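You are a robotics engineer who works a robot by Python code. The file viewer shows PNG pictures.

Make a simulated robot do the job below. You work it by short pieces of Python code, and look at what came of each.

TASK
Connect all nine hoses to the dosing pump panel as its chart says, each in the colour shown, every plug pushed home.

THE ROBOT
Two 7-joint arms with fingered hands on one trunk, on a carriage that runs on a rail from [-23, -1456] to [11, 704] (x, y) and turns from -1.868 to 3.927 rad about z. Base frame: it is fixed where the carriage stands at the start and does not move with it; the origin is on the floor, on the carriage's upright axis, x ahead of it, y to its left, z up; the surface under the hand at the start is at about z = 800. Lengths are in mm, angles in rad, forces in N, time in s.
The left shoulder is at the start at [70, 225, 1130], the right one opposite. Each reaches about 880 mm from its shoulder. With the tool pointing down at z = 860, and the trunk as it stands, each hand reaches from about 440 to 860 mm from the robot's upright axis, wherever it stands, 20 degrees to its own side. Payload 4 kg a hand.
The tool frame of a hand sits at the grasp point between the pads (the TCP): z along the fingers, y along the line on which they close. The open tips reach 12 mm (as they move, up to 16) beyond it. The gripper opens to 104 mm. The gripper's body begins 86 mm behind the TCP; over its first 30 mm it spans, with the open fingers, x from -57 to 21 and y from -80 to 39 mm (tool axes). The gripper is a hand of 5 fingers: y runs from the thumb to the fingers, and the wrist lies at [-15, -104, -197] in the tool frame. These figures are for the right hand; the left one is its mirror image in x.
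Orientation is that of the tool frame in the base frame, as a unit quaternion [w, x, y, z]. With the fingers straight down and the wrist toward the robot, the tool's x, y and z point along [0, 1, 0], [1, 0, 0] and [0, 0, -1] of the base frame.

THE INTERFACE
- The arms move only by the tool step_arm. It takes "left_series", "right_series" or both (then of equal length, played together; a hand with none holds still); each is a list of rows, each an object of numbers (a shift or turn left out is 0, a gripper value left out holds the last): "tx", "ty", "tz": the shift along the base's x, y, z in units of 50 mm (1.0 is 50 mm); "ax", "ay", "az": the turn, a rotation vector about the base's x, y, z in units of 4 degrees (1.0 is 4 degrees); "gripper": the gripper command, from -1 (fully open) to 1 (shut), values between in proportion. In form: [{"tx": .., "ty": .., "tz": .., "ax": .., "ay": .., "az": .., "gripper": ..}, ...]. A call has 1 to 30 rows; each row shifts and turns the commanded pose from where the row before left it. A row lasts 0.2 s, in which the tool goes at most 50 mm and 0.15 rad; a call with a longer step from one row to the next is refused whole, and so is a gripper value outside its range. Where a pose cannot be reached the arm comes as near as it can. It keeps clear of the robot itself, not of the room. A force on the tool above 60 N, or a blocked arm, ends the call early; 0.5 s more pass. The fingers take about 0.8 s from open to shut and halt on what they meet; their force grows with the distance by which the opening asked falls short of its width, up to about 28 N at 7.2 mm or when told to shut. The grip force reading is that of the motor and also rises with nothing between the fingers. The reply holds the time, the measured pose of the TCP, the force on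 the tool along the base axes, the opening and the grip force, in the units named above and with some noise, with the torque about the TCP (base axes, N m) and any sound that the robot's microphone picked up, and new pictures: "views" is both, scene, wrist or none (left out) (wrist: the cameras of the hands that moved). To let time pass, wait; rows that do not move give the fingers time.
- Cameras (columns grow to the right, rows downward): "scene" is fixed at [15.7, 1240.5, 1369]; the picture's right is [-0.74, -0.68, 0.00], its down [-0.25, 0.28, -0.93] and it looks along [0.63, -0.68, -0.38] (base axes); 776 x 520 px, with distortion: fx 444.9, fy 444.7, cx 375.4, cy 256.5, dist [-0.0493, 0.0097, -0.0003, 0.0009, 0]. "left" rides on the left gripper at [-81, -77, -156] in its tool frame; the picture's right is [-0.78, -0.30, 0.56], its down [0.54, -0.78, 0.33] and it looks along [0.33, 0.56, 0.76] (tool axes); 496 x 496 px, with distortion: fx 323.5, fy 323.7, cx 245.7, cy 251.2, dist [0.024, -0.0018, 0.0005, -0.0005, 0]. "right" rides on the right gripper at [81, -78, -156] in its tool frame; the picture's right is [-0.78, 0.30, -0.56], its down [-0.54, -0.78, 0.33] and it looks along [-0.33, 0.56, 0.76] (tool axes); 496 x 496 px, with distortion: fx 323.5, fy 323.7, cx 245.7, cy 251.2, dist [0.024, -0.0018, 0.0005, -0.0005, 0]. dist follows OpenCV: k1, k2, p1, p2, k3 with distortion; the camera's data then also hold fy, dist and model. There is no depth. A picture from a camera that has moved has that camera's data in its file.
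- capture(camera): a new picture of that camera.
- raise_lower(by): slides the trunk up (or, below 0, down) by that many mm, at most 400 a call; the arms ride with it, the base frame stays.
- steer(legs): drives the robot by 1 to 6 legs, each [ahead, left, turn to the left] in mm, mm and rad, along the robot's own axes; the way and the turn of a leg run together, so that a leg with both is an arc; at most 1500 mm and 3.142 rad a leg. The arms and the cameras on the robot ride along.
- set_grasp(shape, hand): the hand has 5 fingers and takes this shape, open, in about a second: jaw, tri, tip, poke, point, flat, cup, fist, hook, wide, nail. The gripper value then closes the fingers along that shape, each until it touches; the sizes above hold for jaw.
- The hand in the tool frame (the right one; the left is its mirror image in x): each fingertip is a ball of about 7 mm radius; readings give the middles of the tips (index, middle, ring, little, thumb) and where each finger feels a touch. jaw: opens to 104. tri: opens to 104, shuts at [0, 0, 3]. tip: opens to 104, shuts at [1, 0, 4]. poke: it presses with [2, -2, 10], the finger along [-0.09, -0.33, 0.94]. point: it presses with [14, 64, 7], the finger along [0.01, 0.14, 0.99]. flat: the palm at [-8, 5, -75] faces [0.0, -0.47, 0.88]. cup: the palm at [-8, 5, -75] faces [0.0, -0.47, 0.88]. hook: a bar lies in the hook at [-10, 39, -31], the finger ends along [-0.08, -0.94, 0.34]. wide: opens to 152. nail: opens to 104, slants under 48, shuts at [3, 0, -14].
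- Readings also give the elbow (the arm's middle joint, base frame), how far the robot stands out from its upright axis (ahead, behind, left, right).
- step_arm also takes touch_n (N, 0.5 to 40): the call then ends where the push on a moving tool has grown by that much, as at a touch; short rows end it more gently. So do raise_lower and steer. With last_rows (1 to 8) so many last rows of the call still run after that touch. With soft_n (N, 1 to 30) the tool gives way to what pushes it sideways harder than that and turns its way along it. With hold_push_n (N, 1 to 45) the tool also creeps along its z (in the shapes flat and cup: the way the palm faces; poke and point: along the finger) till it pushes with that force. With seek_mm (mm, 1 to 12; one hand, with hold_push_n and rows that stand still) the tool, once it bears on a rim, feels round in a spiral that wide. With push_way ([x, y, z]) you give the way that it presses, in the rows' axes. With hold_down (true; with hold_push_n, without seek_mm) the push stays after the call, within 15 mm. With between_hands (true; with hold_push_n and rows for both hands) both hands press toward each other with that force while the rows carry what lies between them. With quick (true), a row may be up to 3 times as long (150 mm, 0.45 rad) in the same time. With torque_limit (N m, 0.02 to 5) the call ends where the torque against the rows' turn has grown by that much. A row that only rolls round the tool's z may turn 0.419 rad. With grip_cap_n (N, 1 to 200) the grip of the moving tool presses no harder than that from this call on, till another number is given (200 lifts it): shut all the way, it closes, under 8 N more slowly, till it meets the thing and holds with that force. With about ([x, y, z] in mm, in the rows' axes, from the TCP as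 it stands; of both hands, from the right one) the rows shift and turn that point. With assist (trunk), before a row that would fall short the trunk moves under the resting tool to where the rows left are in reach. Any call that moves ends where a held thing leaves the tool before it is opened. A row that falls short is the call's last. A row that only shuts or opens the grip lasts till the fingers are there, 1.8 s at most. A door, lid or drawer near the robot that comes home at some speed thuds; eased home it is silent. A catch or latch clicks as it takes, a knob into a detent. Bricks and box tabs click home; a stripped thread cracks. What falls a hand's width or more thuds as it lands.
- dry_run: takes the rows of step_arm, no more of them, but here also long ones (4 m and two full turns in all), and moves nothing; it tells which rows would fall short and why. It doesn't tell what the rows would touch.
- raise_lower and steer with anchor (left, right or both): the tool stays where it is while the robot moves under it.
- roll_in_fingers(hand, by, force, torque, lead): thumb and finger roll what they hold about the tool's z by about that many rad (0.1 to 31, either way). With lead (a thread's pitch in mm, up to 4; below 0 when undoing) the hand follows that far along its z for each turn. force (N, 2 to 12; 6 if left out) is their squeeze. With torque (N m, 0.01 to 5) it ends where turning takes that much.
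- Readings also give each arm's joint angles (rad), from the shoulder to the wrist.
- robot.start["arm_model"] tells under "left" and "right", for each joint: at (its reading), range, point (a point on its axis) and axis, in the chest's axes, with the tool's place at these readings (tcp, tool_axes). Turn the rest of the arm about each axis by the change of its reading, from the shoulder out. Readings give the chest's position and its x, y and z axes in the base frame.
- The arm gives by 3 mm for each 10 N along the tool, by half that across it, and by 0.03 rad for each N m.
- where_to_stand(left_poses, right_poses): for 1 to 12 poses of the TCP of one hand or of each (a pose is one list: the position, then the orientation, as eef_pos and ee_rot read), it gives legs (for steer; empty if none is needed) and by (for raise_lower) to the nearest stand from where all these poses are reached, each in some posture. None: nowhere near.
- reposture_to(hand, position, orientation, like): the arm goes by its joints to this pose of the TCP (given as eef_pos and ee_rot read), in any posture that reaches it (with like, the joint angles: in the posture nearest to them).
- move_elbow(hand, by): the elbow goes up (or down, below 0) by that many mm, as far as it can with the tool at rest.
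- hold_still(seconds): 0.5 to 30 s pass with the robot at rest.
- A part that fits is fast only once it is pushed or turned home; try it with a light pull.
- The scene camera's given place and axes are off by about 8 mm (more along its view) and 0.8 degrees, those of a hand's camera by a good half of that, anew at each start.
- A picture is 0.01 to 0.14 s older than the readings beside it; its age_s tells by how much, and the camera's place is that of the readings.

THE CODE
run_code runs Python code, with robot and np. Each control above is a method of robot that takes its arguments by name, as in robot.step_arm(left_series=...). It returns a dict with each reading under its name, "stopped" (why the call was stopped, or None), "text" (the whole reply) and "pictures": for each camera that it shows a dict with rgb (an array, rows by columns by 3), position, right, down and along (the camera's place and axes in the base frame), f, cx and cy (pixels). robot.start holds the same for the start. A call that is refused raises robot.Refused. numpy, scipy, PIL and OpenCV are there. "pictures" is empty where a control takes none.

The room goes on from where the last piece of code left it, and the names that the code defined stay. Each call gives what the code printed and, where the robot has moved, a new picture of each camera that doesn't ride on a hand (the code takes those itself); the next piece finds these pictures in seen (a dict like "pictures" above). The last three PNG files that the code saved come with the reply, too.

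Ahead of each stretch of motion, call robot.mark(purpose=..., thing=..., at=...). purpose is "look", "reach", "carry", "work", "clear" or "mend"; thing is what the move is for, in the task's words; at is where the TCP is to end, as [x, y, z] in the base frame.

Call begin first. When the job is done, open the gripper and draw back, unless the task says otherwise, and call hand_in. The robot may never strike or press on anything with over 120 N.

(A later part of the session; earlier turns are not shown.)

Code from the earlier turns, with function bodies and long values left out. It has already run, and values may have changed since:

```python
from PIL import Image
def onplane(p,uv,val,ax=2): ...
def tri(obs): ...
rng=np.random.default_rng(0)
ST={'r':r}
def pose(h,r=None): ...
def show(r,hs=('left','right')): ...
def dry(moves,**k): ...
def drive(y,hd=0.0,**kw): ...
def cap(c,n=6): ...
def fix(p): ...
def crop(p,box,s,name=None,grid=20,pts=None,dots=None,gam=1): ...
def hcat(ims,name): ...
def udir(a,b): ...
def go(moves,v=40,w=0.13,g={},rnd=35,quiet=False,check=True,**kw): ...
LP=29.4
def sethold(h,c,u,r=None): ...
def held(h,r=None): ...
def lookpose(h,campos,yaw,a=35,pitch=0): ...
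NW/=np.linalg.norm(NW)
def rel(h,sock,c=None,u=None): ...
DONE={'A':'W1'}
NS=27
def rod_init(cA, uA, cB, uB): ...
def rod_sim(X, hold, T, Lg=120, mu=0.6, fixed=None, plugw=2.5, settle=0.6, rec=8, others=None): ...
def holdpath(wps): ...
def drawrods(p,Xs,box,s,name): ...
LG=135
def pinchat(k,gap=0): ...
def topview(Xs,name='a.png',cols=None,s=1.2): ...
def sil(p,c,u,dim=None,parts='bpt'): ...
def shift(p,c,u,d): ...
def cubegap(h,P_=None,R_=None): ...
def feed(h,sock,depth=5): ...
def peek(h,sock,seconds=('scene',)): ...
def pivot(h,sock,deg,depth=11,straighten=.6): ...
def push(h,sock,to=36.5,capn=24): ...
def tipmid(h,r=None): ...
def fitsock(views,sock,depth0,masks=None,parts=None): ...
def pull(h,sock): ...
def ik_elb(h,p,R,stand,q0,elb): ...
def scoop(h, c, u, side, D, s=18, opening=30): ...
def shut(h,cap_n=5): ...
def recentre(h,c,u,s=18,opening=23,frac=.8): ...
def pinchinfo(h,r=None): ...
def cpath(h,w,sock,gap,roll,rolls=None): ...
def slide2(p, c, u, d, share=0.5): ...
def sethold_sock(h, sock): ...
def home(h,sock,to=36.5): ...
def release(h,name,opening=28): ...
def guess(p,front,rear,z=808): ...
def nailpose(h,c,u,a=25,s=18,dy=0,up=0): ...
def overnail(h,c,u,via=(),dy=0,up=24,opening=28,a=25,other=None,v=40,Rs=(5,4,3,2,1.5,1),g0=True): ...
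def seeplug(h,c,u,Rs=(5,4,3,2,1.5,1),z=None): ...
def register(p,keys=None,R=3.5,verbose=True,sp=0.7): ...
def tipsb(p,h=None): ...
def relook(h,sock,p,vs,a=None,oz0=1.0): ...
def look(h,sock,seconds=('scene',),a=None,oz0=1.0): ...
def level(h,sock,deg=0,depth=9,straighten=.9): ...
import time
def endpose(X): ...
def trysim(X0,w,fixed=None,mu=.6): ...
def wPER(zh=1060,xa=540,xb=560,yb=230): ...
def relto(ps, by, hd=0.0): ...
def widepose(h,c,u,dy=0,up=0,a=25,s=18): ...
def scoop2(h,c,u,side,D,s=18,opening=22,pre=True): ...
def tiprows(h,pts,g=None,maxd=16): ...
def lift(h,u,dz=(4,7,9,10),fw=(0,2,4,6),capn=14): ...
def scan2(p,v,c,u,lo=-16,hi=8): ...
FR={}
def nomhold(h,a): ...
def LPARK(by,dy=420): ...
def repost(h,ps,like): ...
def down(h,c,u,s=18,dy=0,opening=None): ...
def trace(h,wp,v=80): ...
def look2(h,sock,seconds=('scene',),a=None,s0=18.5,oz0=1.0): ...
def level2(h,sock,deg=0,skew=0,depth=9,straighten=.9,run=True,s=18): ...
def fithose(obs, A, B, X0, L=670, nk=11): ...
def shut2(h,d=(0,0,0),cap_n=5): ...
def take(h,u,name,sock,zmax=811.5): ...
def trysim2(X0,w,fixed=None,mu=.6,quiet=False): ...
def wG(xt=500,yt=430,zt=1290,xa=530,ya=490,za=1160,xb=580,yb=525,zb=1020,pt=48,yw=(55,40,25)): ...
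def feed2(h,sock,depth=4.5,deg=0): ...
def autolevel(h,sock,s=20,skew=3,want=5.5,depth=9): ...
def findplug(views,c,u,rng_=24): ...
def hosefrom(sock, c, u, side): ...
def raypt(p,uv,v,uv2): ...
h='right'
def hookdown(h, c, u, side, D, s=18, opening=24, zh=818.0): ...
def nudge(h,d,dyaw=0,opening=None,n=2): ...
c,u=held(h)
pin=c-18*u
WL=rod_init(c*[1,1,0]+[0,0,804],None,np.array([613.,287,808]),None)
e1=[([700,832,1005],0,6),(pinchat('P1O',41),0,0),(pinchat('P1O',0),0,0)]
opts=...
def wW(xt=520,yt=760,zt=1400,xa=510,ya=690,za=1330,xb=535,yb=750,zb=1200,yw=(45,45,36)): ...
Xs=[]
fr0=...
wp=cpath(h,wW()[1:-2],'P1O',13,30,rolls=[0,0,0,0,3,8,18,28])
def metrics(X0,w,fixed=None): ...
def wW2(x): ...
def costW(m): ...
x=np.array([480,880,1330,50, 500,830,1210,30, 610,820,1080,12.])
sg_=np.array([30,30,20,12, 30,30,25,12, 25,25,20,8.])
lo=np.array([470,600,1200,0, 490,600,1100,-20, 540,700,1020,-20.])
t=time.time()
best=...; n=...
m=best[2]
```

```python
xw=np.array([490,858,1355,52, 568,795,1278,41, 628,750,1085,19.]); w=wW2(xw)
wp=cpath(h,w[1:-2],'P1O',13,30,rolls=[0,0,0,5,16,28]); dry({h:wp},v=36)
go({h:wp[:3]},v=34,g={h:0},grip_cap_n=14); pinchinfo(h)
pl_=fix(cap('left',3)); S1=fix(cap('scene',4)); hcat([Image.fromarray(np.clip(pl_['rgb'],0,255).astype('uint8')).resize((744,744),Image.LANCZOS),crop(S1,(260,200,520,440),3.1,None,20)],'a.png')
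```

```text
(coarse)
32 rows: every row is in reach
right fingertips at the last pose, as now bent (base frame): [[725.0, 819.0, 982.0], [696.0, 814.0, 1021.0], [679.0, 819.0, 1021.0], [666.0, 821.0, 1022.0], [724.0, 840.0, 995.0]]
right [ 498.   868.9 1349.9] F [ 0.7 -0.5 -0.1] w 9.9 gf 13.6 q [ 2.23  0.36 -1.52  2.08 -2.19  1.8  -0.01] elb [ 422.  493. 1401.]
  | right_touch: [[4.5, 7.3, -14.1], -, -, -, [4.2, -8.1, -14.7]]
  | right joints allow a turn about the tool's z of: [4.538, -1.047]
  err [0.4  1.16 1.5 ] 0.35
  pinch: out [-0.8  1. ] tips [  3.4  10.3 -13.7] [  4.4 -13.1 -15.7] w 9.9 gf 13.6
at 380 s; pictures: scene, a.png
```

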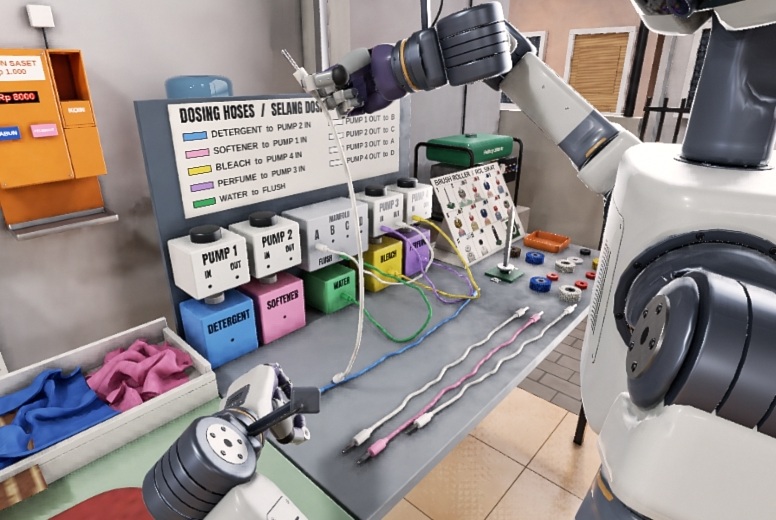

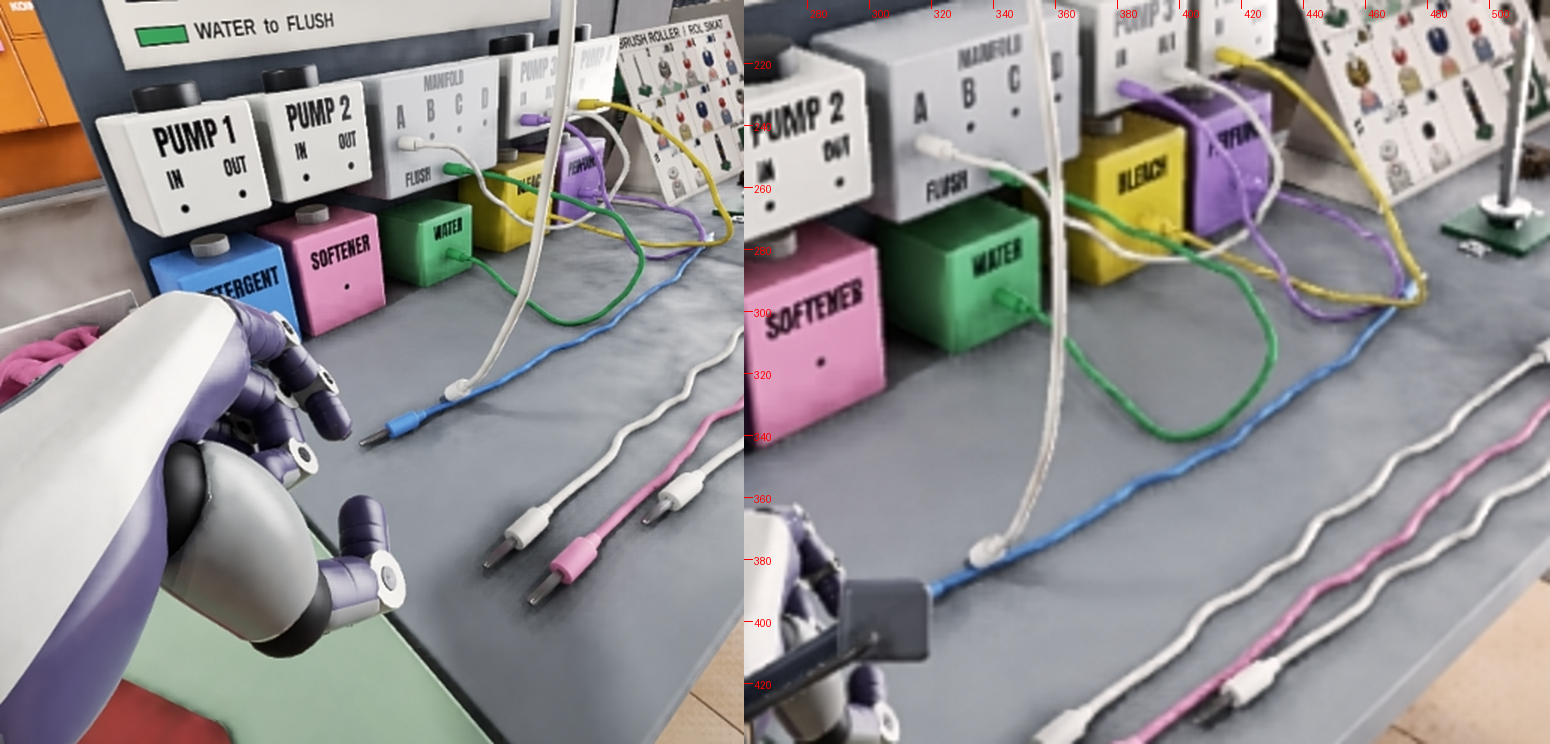

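```python
pl_=register(cap('left',6),verbose=False); S1=register(cap('scene',12),verbose=False)
hcat([crop(pl_,(280,215,350,285),9,None,10),crop(S1,(315,350,365,400),12.6,None,10)],'a.png')
for a,b in [((305,260),(335.5,377.5))]: print(tri([(pl_,a),(S1,b)]))
```

```text
(array([510.26, 810.45, 866.18]), array([1.48, 1.48]))
at 380 s; pictures: a.png
```

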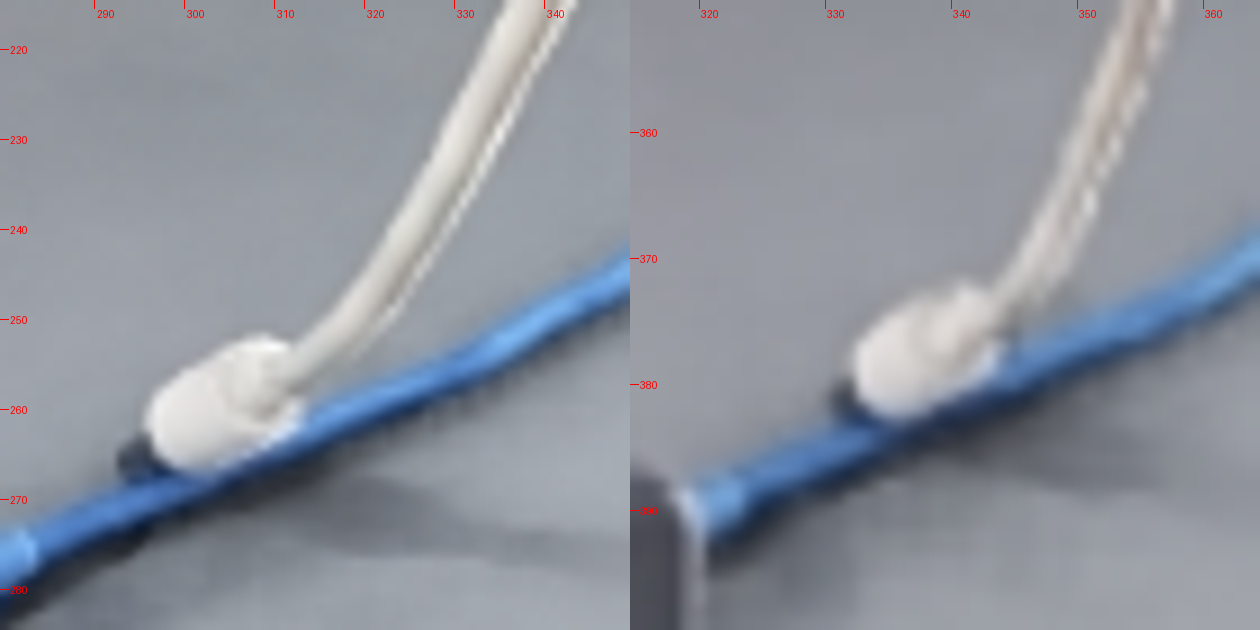

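```python
tipW=onplane(S1,(331.5,381.3),803.5); tipW2=onplane(pl_,(295,266),803.5); print(tipW,tipW2)
c,u=held(h); pin=c-18*u; y_,p_=np.degrees(np.arctan2(u[1],u[0])),np.degrees(np.arcsin(u[2])); print(pin,y_,p_)
ue=udir(np.radians(-20),np.radians(-38)); ce=tipW-LP*ue*.6; ce[2]=804
from scipy.interpolate import CubicHermiteSpline as CH
Y=CH([0,1],[c,ce],[-500*u,500*ue])(np.linspace(0,1,200)); s_=np.r_[0,np.cumsum(np.linalg.norm(np.diff(Y,axis=0),axis=1))]; print(s_[-1])
XH=np.array([np.interp(np.linspace(0,s_[-1],NS+5),s_,Y[:,j]) for j in range(3)]).T
XH=rod_sim(XH,lambda t:(c,u),.1,LG,3.,settle=1.)[0]; print(XH[::4].round())
drawrods(S1,[XH],(260,30,440,420),2.5,'b.png')
opts={'red':[([568,795,1278],41,40),([628,750,1085],19,25)],
'lime':[([560,880,1250],40,42),([630,870,1100],15,25)],
'blue':[([540,930,1260],45,42),([620,920,1110],15,25)],
'magenta':[([520,720,1390],50,55),([520,640,1380],55,55),([530,720,1250],48,42),([615,810,1090],20,25)],
'orange':[([500,760,1460],50,60),([520,560,1460],65,60),([530,560,1380],70,55),([545,700,1240],55,42),([615,800,1090],25,25)]}
Xs=[]
for k,w in opts.items(): print(k); X,FR[k]=trysim2(XH,[(pin,y_,p_)]+w+e1); Xs.append(X)
topview(Xs)
```

```text
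[571.48 768.67 803.5 ] [570.05 768.06 803.5 ]
[ 490.38  859.22 1356.55] 51.71662625891767 49.74759196823739
608.760525823054
[[ 498.  868. 1370.]
 [ 470.  834. 1305.]
 [ 455.  818. 1229.]
 [ 449.  811. 1150.]
 [ 449.  807. 1070.]
 [ 459.  803.  992.]
 [ 483.  796.  917.]
 [ 522.  785.  849.]]
red
(array([554., 798., 804.]), 33) yaw max 16.1 end 16.1 | pitch max 17.2 end -8.0 [-4. -6. -1.  8. 14. 10. 16.] [-17. -16. -11.  -8.  -7.  -7.  -8.] minx 420 end x 552..561 y max 799
lime
(array([470., 697., 804.]), -82) yaw max 24.2 end -24.2 | pitch max 27.8 end -27.3 [ -4.  -8. -10. -13. -16. -23. -24.] [-15. -15. -12. -11. -12. -21. -27.] minx 416 end x 470..560 y max 776
blue
(array([476., 712., 804.]), -82) yaw max 25.5 end -25.5 | pitch max 27.8 end -27.1 [ -4.  -7. -12. -16. -19. -22. -26.] [-15. -18. -16. -15. -13. -17. -27.] minx 431 end x 476..559 y max 776
magenta
(array([487., 617., 804.]), -75) yaw max 18.8 end -18.2 | pitch max 28.7 end -27.6 [  0.  -0.   3.   8.  11.  -7. -18.] [-18. -15. -14. -10.  -8. -14. -28.] minx 428 end x 487..559 y max 776
orange
(array([453., 455., 804.]), -141) yaw max 23.9 end 6.6 | pitch max 38.0 end -34.9 [-0. -2.  1.  7. 19. 22.  7.] [-12. -15. -12. -10. -11. -20. -35.] minx 444 end x 444..559 y max 790
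at 380 s; pictures: b.png, a.png
```

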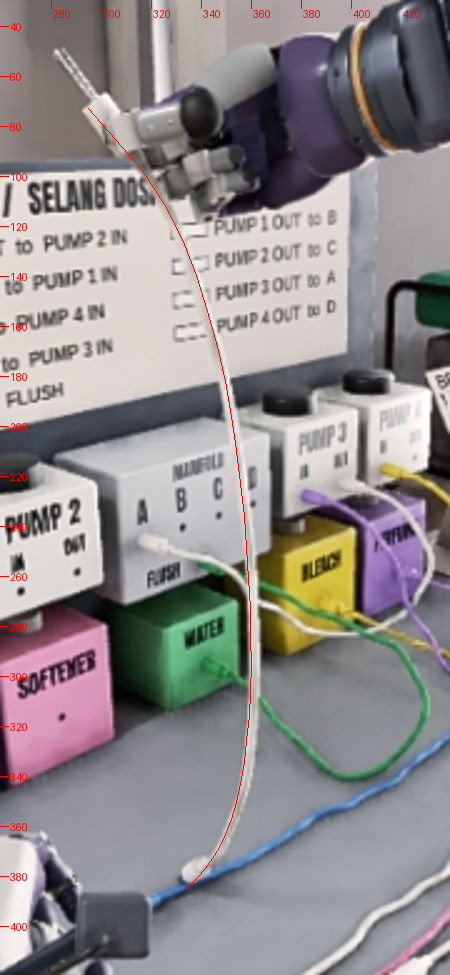

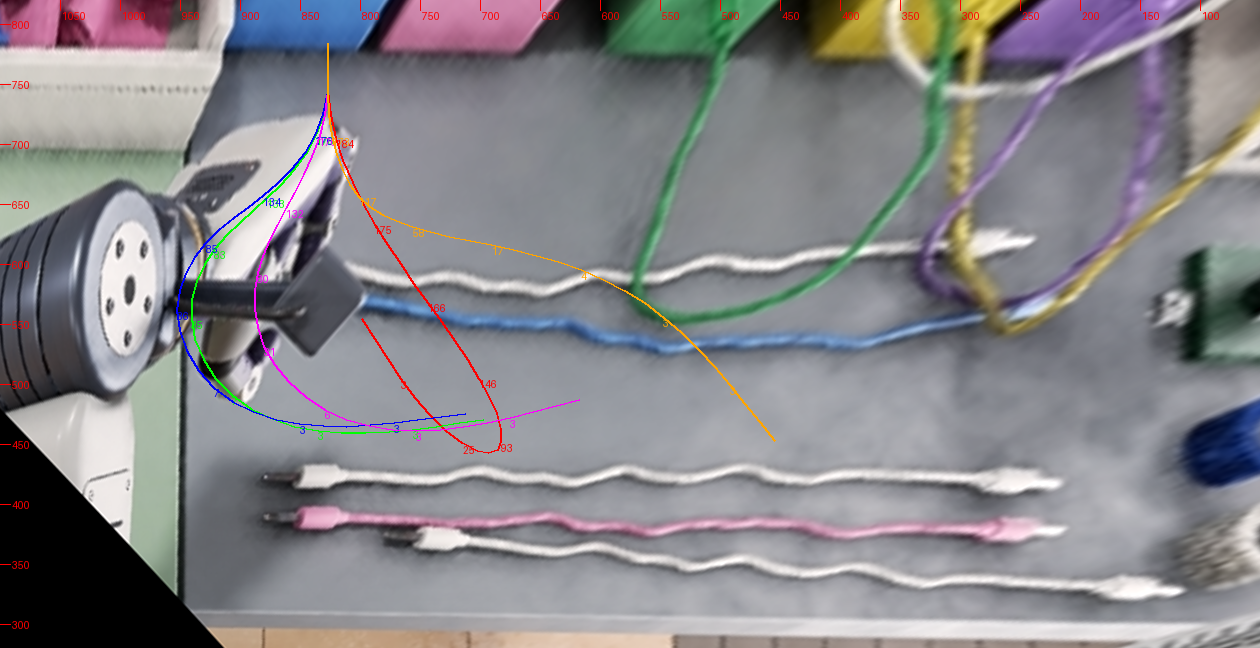

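```python
def wL(xt=520,yt=640,zt=1400,dx=0):
    return [(pin,y_,p_),([505,790,1410],52,56),([xt,yt,zt],58,56),([xt+5,yt+40,1320],55,50),([xt+25+dx,yt+130,1200],45,40),([625,830,1080],20,24)]+e1
Xs=[]
for kw in [dict(),dict(yt=600),dict(yt=680),dict(xt=550),dict(xt=550,yt=600),dict(zt=1430)]:
    m=metrics(XH,wL(**kw)); print(kw,{k:np.round(m[k],1) for k in ('ym','ye','minx','end','yaw')}); Xs.append(m['X'])
    if not kw: fr0=m['fr']
topview(Xs); topview(fr0[2::4],'b.png')
wp=cpath(h,wL(xt=535,yt=625)[1:-2],'P1O',13,30,rolls=[0,0,0,5,16,28]); dry({h:wp},v=36)
```

```text
{} {'ym': np.float64(29.4), 'ye': np.float64(29.4), 'minx': np.float64(431.8), 'end': array([430.9, 693.8, 803.9]), 'yaw': np.int64(130)}
{'yt': 600} {'ym': np.float64(25.0), 'ye': np.float64(25.0), 'minx': np.float64(456.8), 'end': array([456.4, 658.2, 803.9]), 'yaw': np.int64(128)}
{'yt': 680} {'ym': np.float64(29.9), 'ye': np.float64(28.9), 'minx': np.float64(430.9), 'end': array([429.4, 731.3, 803.9]), 'yaw': np.int64(122)}
{'xt': 550} {'ym': np.float64(30.0), 'ye': np.float64(28.0), 'minx': np.float64(441.2), 'end': array([440.9, 681.9, 803.9]), 'yaw': np.int64(133)}
{'xt': 550, 'yt': 600} {'ym': np.float64(29.6), 'ye': np.float64(29.6), 'minx': np.float64(445.9), 'end': array([445.8, 644.9, 803.9]), 'yaw': np.int64(141)}
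{'zt': 1430} {'ym': np.float64(16.8), 'ye': np.float64(-16.1), 'minx': np.float64(425.4), 'end': array([455.3, 614.3, 803.9]), 'yaw': np.int64(-83)}
25 rows: every row is in reach
right fingertips at the last pose, as now bent (base frame): [[724.0, 818.0, 981.0], [695.0, 813.0, 1019.0], [678.0, 818.0, 1020.0], [665.0, 819.0, 1020.0], [725.0, 838.0, 994.0]]
at 380 s; pictures: scene, a.png, b.png
```

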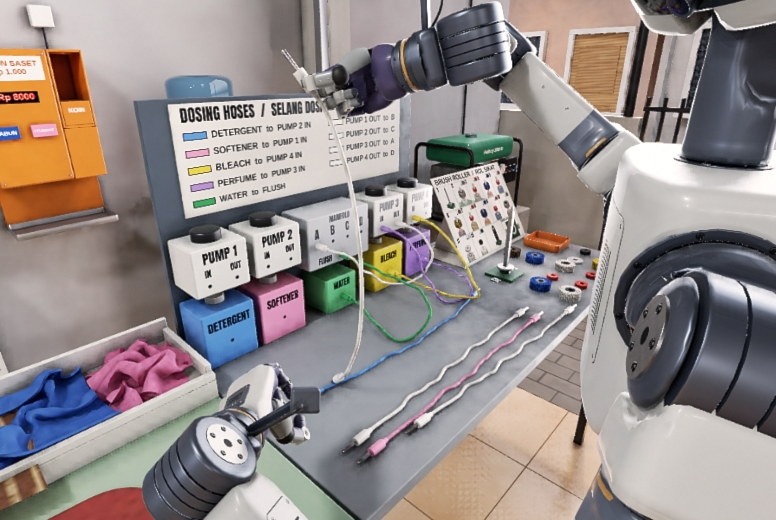

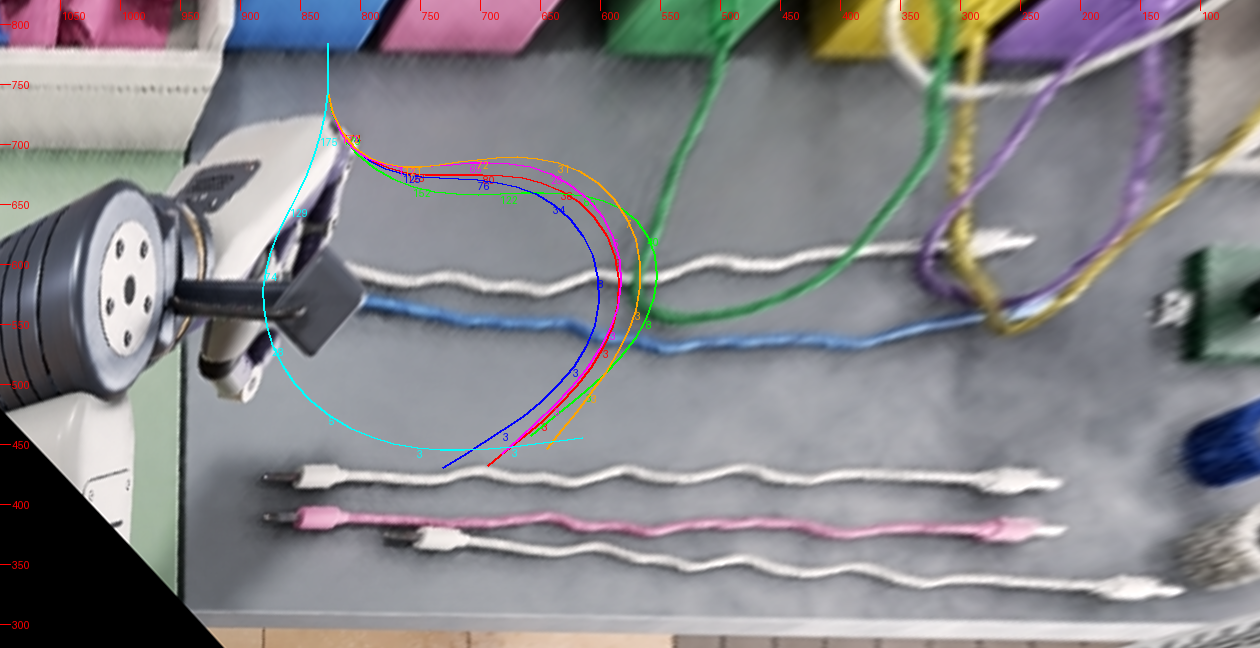

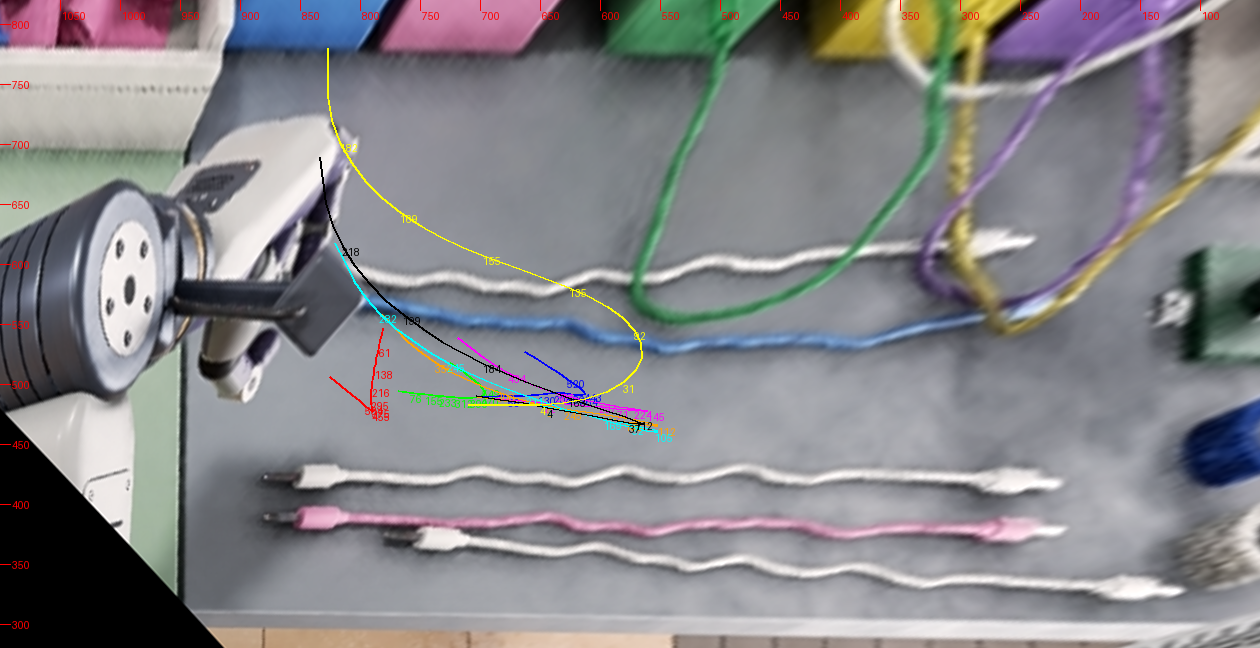

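```python
Xs=[]
for xt,yt in [(530,650),(545,650),(545,610),(560,620)]:
    top=([xt,yt,1460],62,58); f,T=holdpath([(pin,y_,p_),([505,830,1440],55,56),top]); Xh=rod_sim(XH,f,T,LG,.6,settle=2.)[0]; print('hang',Xh[-1].round())
    m=metrics(Xh,[top,([xt,yt+55,1410],62,56),([xt+3,yt+130,1320],56,50),([xt+25,yt+185,1205],44,40),([635,840,1080],20,24)]+e1); print(xt,yt,{k:np.round(m[k],1) for k in ('ym','ye','minx','end','yaw')}); Xs.append(m['X'])
topview(Xs); topview(m['fr'][2::4],'b.png')
```

```text
hang [510. 614. 868.]
530 650 {'ym': np.float64(21.2), 'ye': np.float64(-15.6), 'minx': np.float64(444.9), 'end': array([475.7, 591.9, 803.9]), 'yaw': np.int64(-79)}
hang [524. 614. 868.]
545 650 {'ym': np.float64(21.7), 'ye': np.float64(-16.6), 'minx': np.float64(453.8), 'end': array([501.3, 593. , 803.9]), 'yaw': np.int64(-74)}
hang [524. 574. 868.]
545 610 {'ym': np.float64(18.6), 'ye': np.float64(-11.8), 'minx': np.float64(456.7), 'end': array([500.6, 553.1, 803.9]), 'yaw': np.int64(-75)}
hang [539. 584. 868.]
560 620 {'ym': np.float64(19.8), 'ye': np.float64(-14.9), 'minx': np.float64(466.9), 'end': array([524.5, 564.6, 803.9]), 'yaw': np.int64(-70)}
at 380 s; pictures: a.png, b.png
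```

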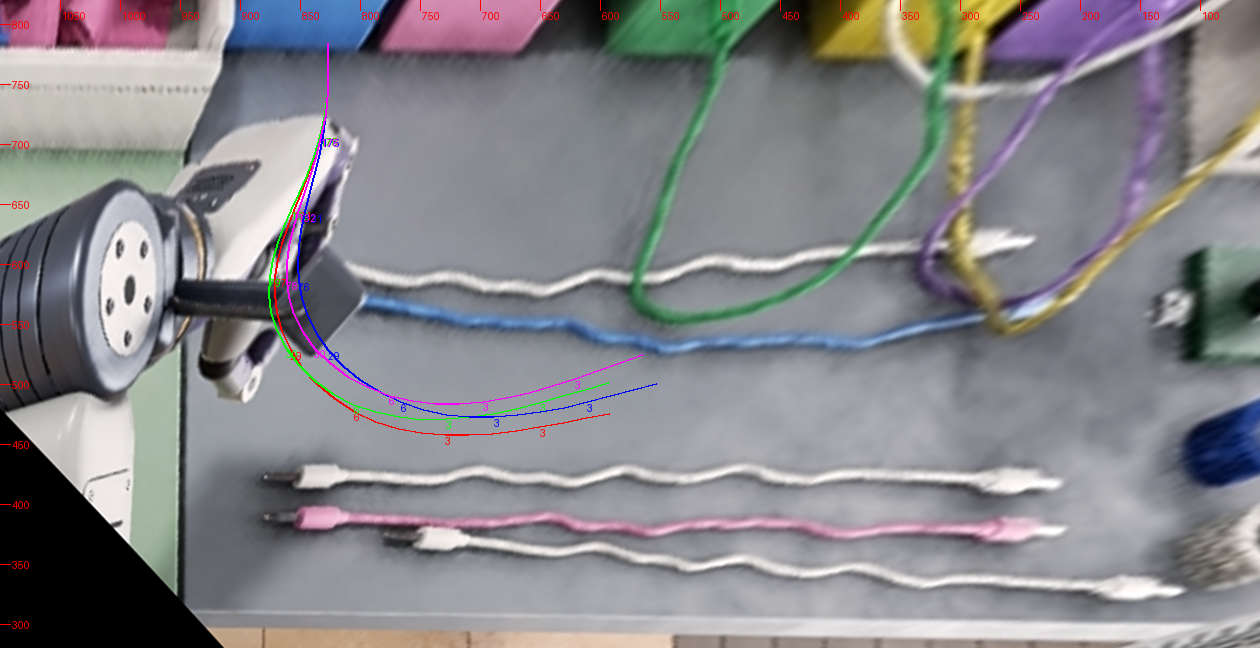

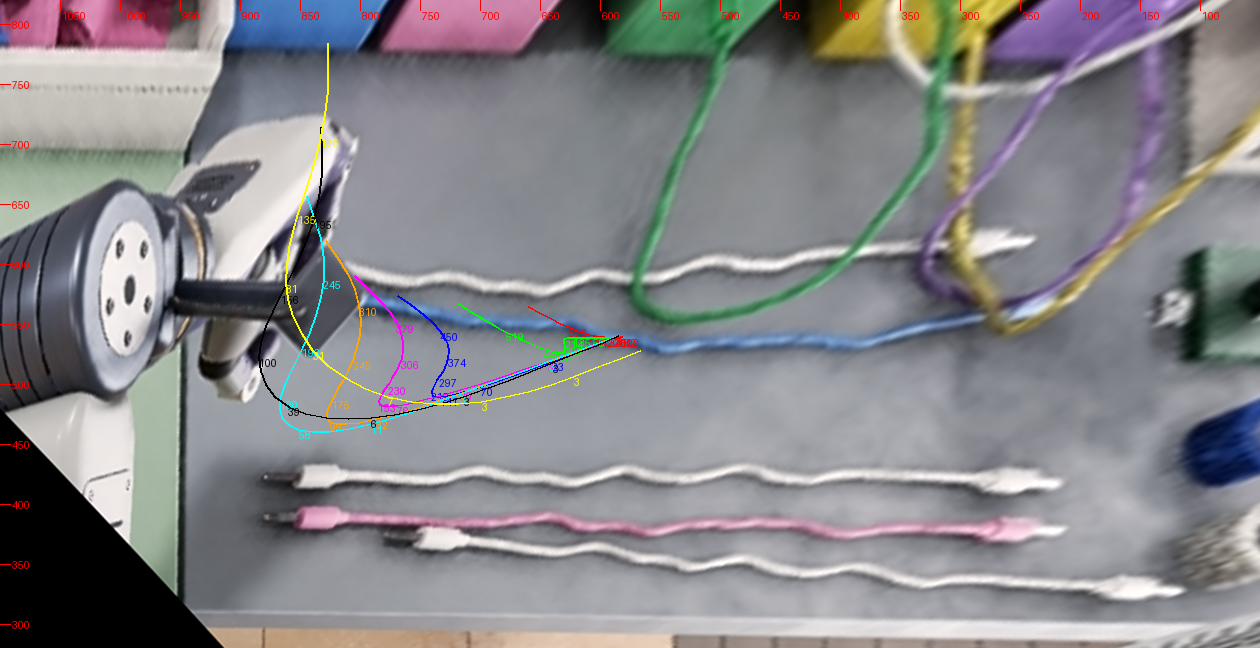

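```python
top=([530,630,1452],62,58); wp=cpath(h,[([503,835,1440],55,56),top],None,0,0,rolls=[0,0])
go({h:wp},v=26); pinchinfo(h)
pl_=fix(cap('left',1)); S1=fix(cap('scene',1)); hcat([Image.fromarray(np.clip(pl_['rgb'],0,255).astype('uint8')).resize((744,744),Image.LANCZOS),crop(S1,(260,200,520,440),3.1,None,20)],'a.png')
```

```text
right [ 537.1  642.4 1445.3] F [-0.3 -0.2  0. ] w 9.5 gf 14.2 q [ 2.29  1.19 -1.33  2.22 -1.99  1.31 -0.59] elb [ 343.  248. 1298.]
  | right_touch: [[3.5, 6.6, -13.7], -, -, -, [4.2, -8.3, -15.0]]
  | right joints allow a turn about the tool's z of: [4.538, -1.222]
  err [ 0.93  0.79 -1.89] 0.3
  pinch: out [ 0.1 -0.2] tips [  3.6  11.  -13.8] [  3.6 -13.1 -15. ] w 9.5 gf 14.2
at 384 s; pictures: scene, a.png
```

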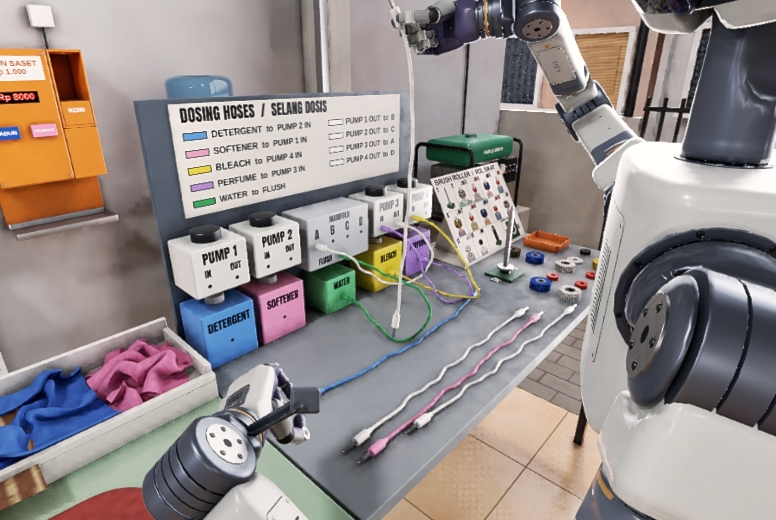

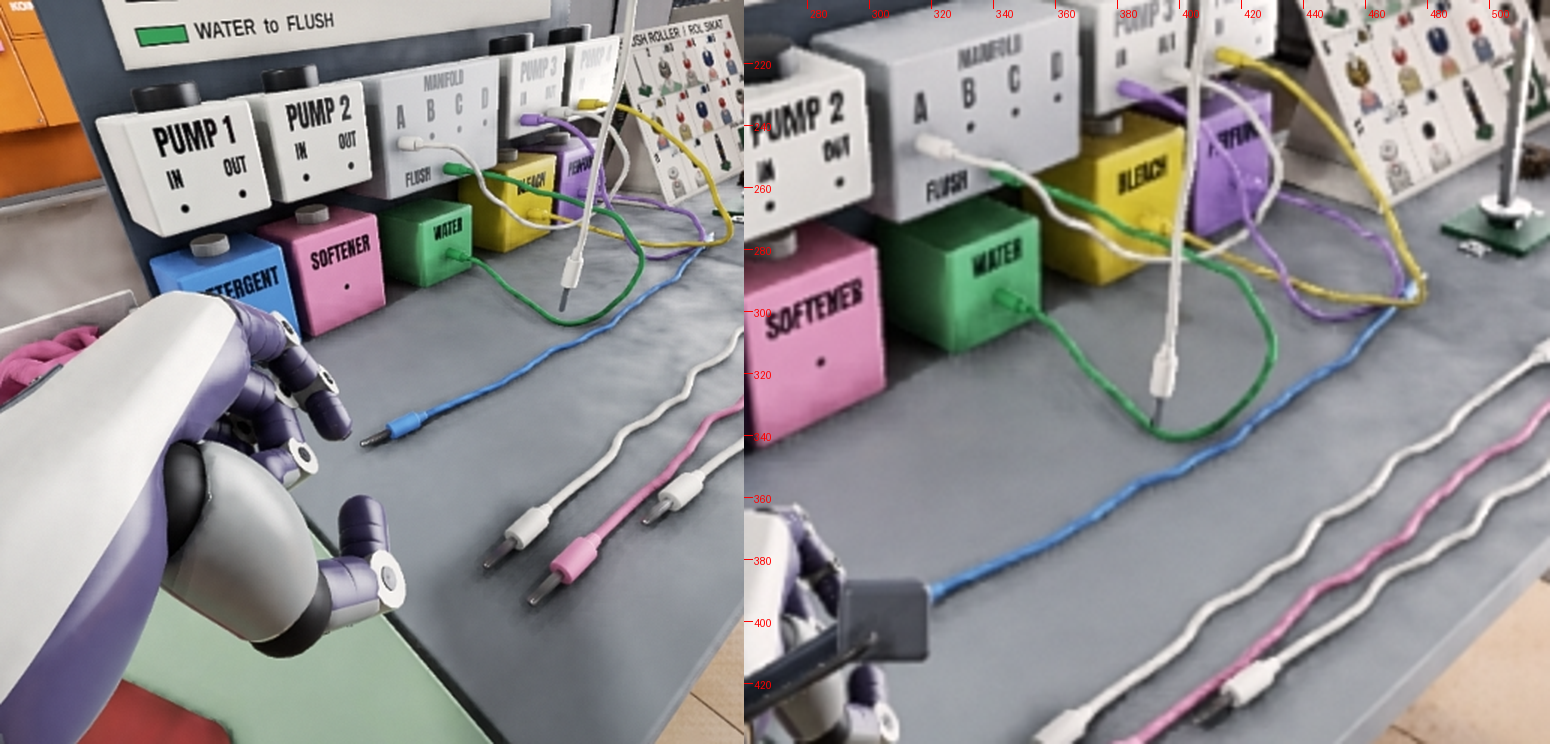

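```python
pl_=register(cap('left',3),verbose=False); S1=register(cap('scene',6),verbose=False)
hcat([crop(pl_,(355,150,415,220),9,None,10),crop(S1,(375,300,415,347),13.4,None,10)],'a.png')
print(tri([(pl_,(375,206.5)),(S1,(392.8,336.5))]),tri([(pl_,(381,180.5)),(S1,(395,321))]))
for z in (830,845,860): print(z,onplane(S1,(392.8,336.5),z),onplane(pl_,(375,206.5),z))
```

```text
(array([554.33, 602.5 , 838.23]), array([0.78, 0.78])) (array([543.31, 610.67, 885.99]), array([2., 2.]))
830 [561.6  593.08 830.  ] [564.22 587.12 830.  ]
845 [546.35 611.3  845.  ] [548.27 613.54 845.  ]
860 [531.09 629.53 860.  ] [532.32 639.97 860.  ]
at 387 s; pictures: a.png
```

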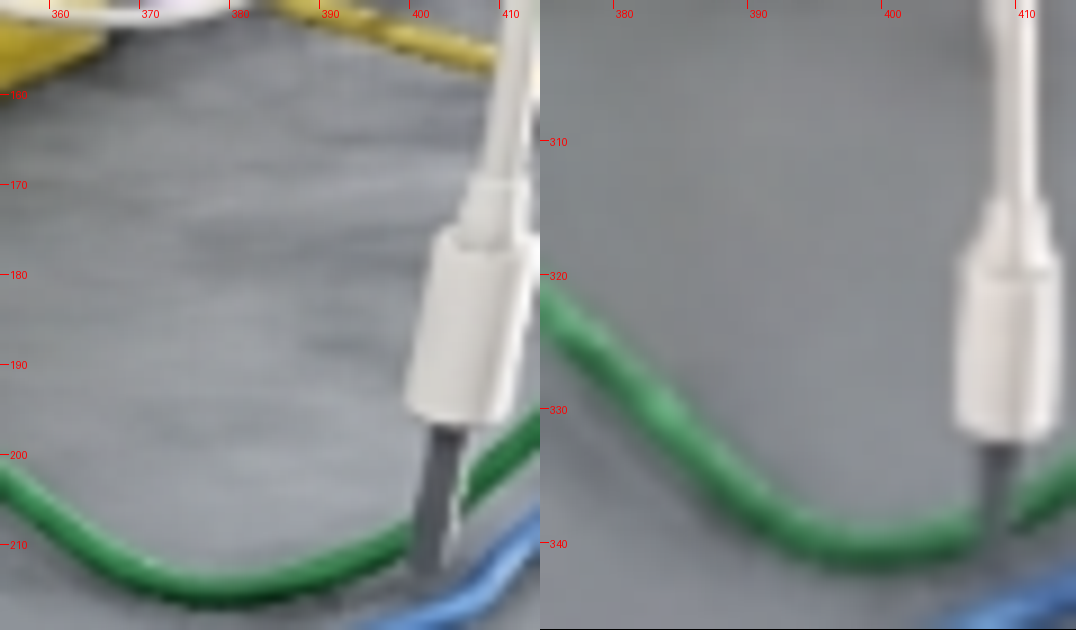

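```python
S1=register(cap('scene',2),verbose=False); print(onplane(S1,(408.5,341.5),840),tri([(pl_,(402,212)),(S1,(408.5,341.5))]))
w=[([530,650,1412],62,57),([530,700,1385],60,55),([533,765,1315],56,50),([556,818,1205],44,40),([635,840,1080],20,24),([700,832,1005],0,6)]
wp=cpath(h,w,'P1O',13,30,rolls=[0,0,0,5,16,28]); go({h:wp},v=30); pinchinfo(h)
p,vs,c,u,ds=look2(h,'P1O',('scene','left'),s0=18)
```

```text
[513.85 597.73 840.  ] (array([512.32, 599.58, 841.36]), array([0.18, 0.18]))
right [723.9 834.4 974.3] F [ 0.3  0.  -0.4] w 8.8 gf 14.4 q [ 1.55  0.21 -1.6   1.03 -1.91  1.57 -0.14] elb [ 482.  564. 1194.]
  | right_touch: [[3.0, 5.9, -13.6], -, -, -, [3.1, -8.4, -14.3]]
  | right joints allow a turn about the tool's z of: [3.142, -1.745]
  err [-2.17 -0.31 -0.34] 0.47
  pinch: out [0.6 0.9] tips [  4.3  10.1 -13.7] [  2.5 -12.9 -15.5] w 8.8 gf 14.4
  reg right {'P1I': [0.0, 0.1], 'P1O': [-0.0, -0.2], 'P2I': [-0.1, 0.1], 'P2O': [0.1, -0.0]} [ 1.3   0.91  0.54 -0.19 -0.06  0.5 ]
[('scene', 7, None), ('left', 5, array([-1.21,  1.69, -0.14, -1.69,  0.01, -0.13]))]
  alts [(75.3, 10.7, 1.8), (74.8, 11.4, 1.1), (74.6, 10.0, 2.4), (71.3, 14.5, 1.4), (70.1, 15.2, 1.6), (69.9, 15.6, 1.2)]
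tip [768.63 823.52 995.71] pitch 11.5 yaw -7.2 | lean,skew,grip,oy,oz [10.7  -3.32 17.76  0.94  1.81]
rel [-14.78  -3.68   9.2 ] [-6.2  11.38]
scan scene 6.4 [14 11  8  6  6  7  8  8  9  8  7  4  4  5  6  7  7  9 10 12 12 13 14 15 12]
scan left -2.6 [ 6  5  5  6 10 13 17 22 24 24 21 14 10  7  8 11 13 16 18 20 21 22 20 15  8]
at 392 s; pictures: scene, a.png
```

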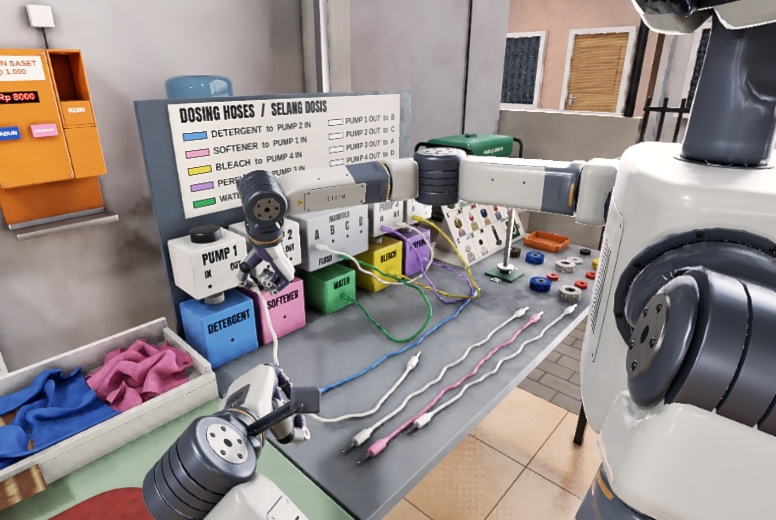

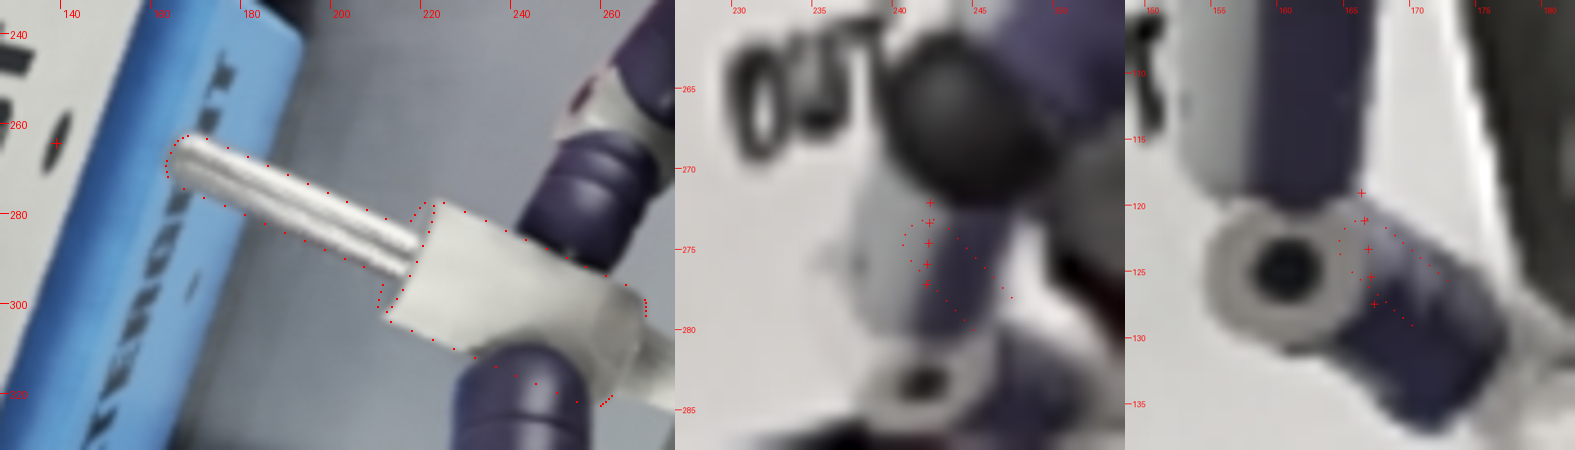

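```python
c1,u1=slide2(p,c,u,-.6,.8); print(rel(h,'P1O',c1,u1)); sethold(h,c1,u1,p['r'])
robot.mark(purpose="work",thing="white hose",at=pinchat('P1O',0).round().tolist())
feed2(h,'P1O',4.5,-4); p=peek(h,'P1O',('scene','left'))
```

```text
(array([-14.9 ,  -3.71,   9.79]), array([-6.21, 11.52]))
cube at depth -3.9
at the hole [-2.42  1.2  -0.67] [-4.27  8.25]
fed [ 5.31 -1.28  0.8 ] [-4.38  8.22] [-0.2, 0.5, -0.1] [] cube -4.3
at 395 s; pictures: scene, a.png
```

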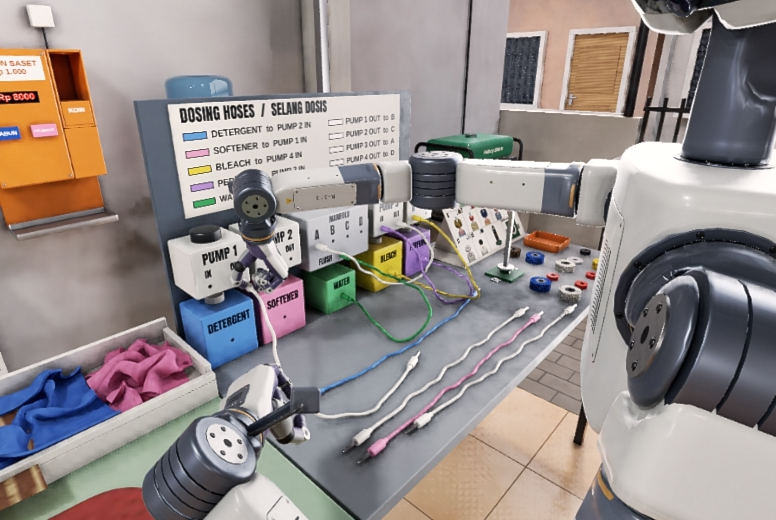

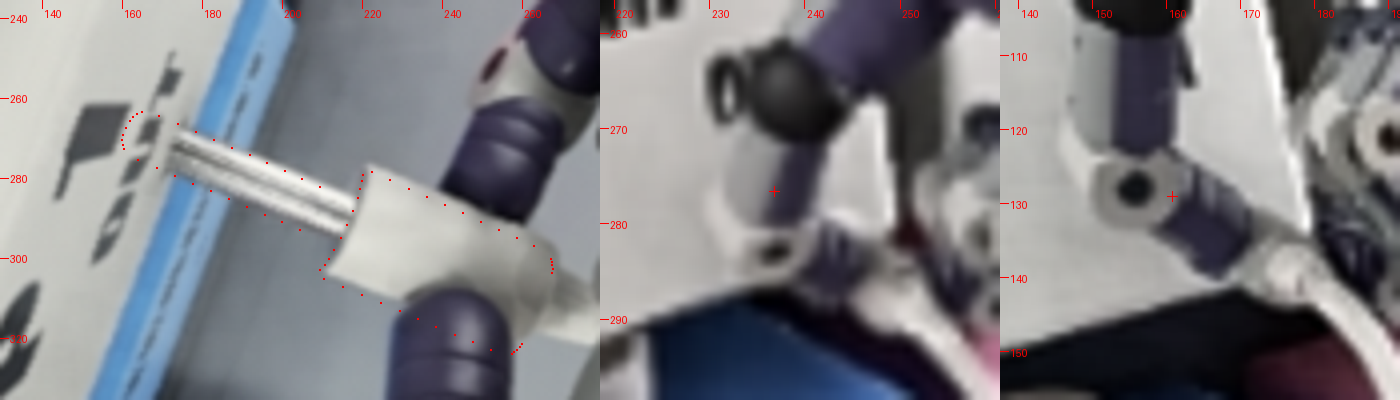

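```python
level2(h,'P1O',3,0,s=18); o=pinchinfo(h)
if o is not None and o<2.6:
    dry({h:[(pose(h)[0]+30*NW,None)]}); ok=home(h,'P1O'); print(ok,cubegap(h),ST['r']['right_joint angles'])
p=peek(h,'P1O',('scene','left'))
```

```text
cube along [np.float64(-4.3), np.float64(-2.0), np.float64(0.3), np.float64(2.6)] at 35: -23.4 lat [-0.03 -2.12  5.4 ]
level [ 8.96  1.4  -1.05] [-0.51  0.58] [-1.6, -0.2, -1.4] cube 2.2 []
  pinch: out [0.9 0.2] tips [  5.5  11.1 -14.2] [  2.8 -13.2 -14.5] w 8.8 gf 14.0
  pinch: out [0.9 0.2] tips [  5.5  11.1 -14.2] [  2.8 -13.2 -14.5] w 8.8 gf 14.0
1 rows: every row is in reach
right fingertips at the last pose, as now bent (base frame): [[774.0, 816.0, 981.0], [745.0, 810.0, 1020.0], [728.0, 815.0, 1021.0], [715.0, 816.0, 1022.0], [774.0, 836.0, 994.0]]
  pinch: out [-0.1 -0.1] tips [  2.9  11.1 -13.3] [  1.3 -13.1 -14.7] w 8.2 gf 24.0
half [17.35  2.02 -0.38] [-7.0, 0.1, 0.7] []
  pinch: out [0.1 0.6] tips [  2.9  11.1 -13.3] [  1.3 -13.1 -14.7] w 8.2 gf 23.9
push [32.27  0.75  0.82] [-9.17, 0.66, -1.3] ['heard: snap']
pull [30.51  0.34 -0.04] [4.5, 3.04, -0.41] []
True (np.float64(-19.178335048763905), array([ 785.98,  811.11, 1183.12])) [1.546, 0.127, -1.593, 0.754, -1.897, 1.51, -0.328]
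at 400 s; pictures: scene, a.png
```

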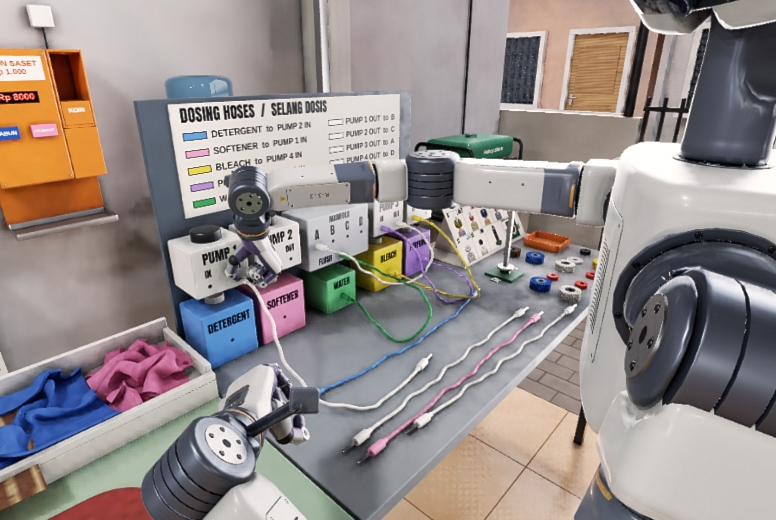

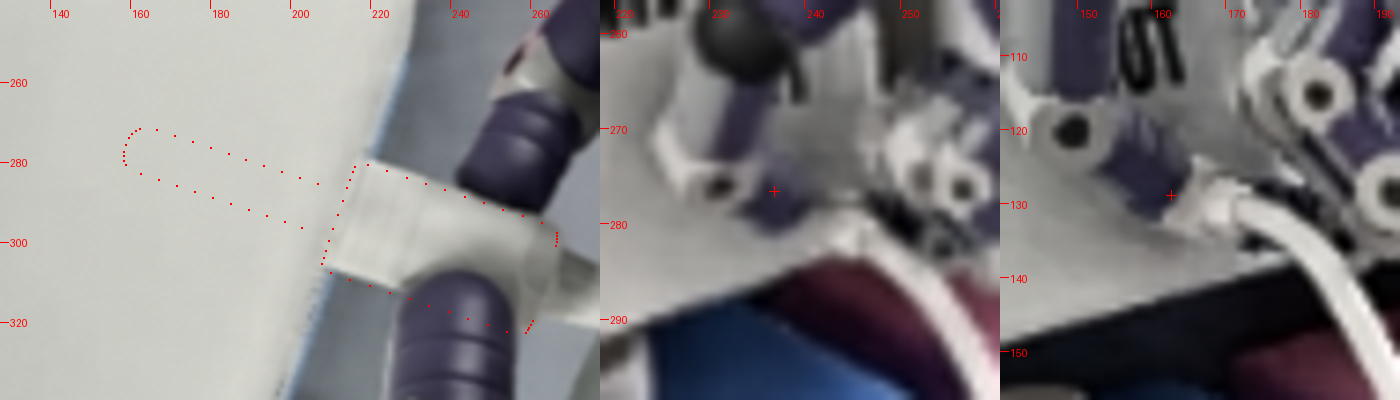

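```python
DONE['P1O']='W2'; BY=400
P_,R_=pose(h); up=-R_[:,2]; RR=relto(lookpose('right',[390,BY-227,1320],15),BY)
wp=release(h,'white hose'); go({h:wp+[RR]},rnd=20)
robot.mark(purpose="reach",thing="white hose",at=[475,585,820])
r=drive(BY,0.0); show(r)
S0=register(cap('scene',12),verbose=False); pl_=register(cap('left',4)); pr_=register(cap('right',4))
c,u=guess(S0,(427,359.5),(420,367)); print(c,u)
hcat([Image.fromarray(np.clip(p['rgb'],0,255).astype('uint8')).resize((744,744),Image.LANCZOS) for p in (pl_,pr_)],'b.png')
```

```text
right [ 501.1  666.5 1144. ] F [-0.1 -0.4 -0.2] w 28.4 gf 0.0 q [ 1.74  1.34 -1.43  2.16 -1.31  0.94 -2.36] elb [ 340.  229. 1216.]
  | right joints allow a turn about the tool's z of: [5.76, -0.349]
  err [-1.04  4.17 -1.75] 0.46
[[-54.61528444295117, -295.0157870528848, -0.313]] [8.3, 403.5, 0.0]
left [471.4 531.5 950.8] F [ 0.   0.5 -0.1] w 23.8 gf 0.1 q [ 0.2   0.34  0.06  1.97  1.39 -1.46 -0.24] elb [159. 744. 886.]
right [ 462.7  220.1 1143.2] F [-0.1  0.5 -0.3] w 28.4 gf 0.0 q [ 1.74  1.34 -1.43  2.15 -1.31  0.94 -2.36] elb [ 170. -150. 1216.]
  reg left {'D': [-0.0, -0.0], 'P4O': [-0.0, -0.0]} [-0.25 -0.05 -0.67  0.42  0.55 -0.11]
  reg right {'B': [-0.0, 0.1], 'C': [-0.1, -0.0], 'D': [-0.0, 0.0], 'SOF': [0.1, -0.1], 'P1I': [0.2, 0.1], 'P2I': [-0.1, -0.1], 'P2O': [-0.0, 0.1]} [ 0.48 -0.29  1.52  2.69 -1.18  0.71]
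[471.71 586.36 808.  ] [ 0.16 -0.99  0.  ]
at 408 s; pictures: scene, b.png
```

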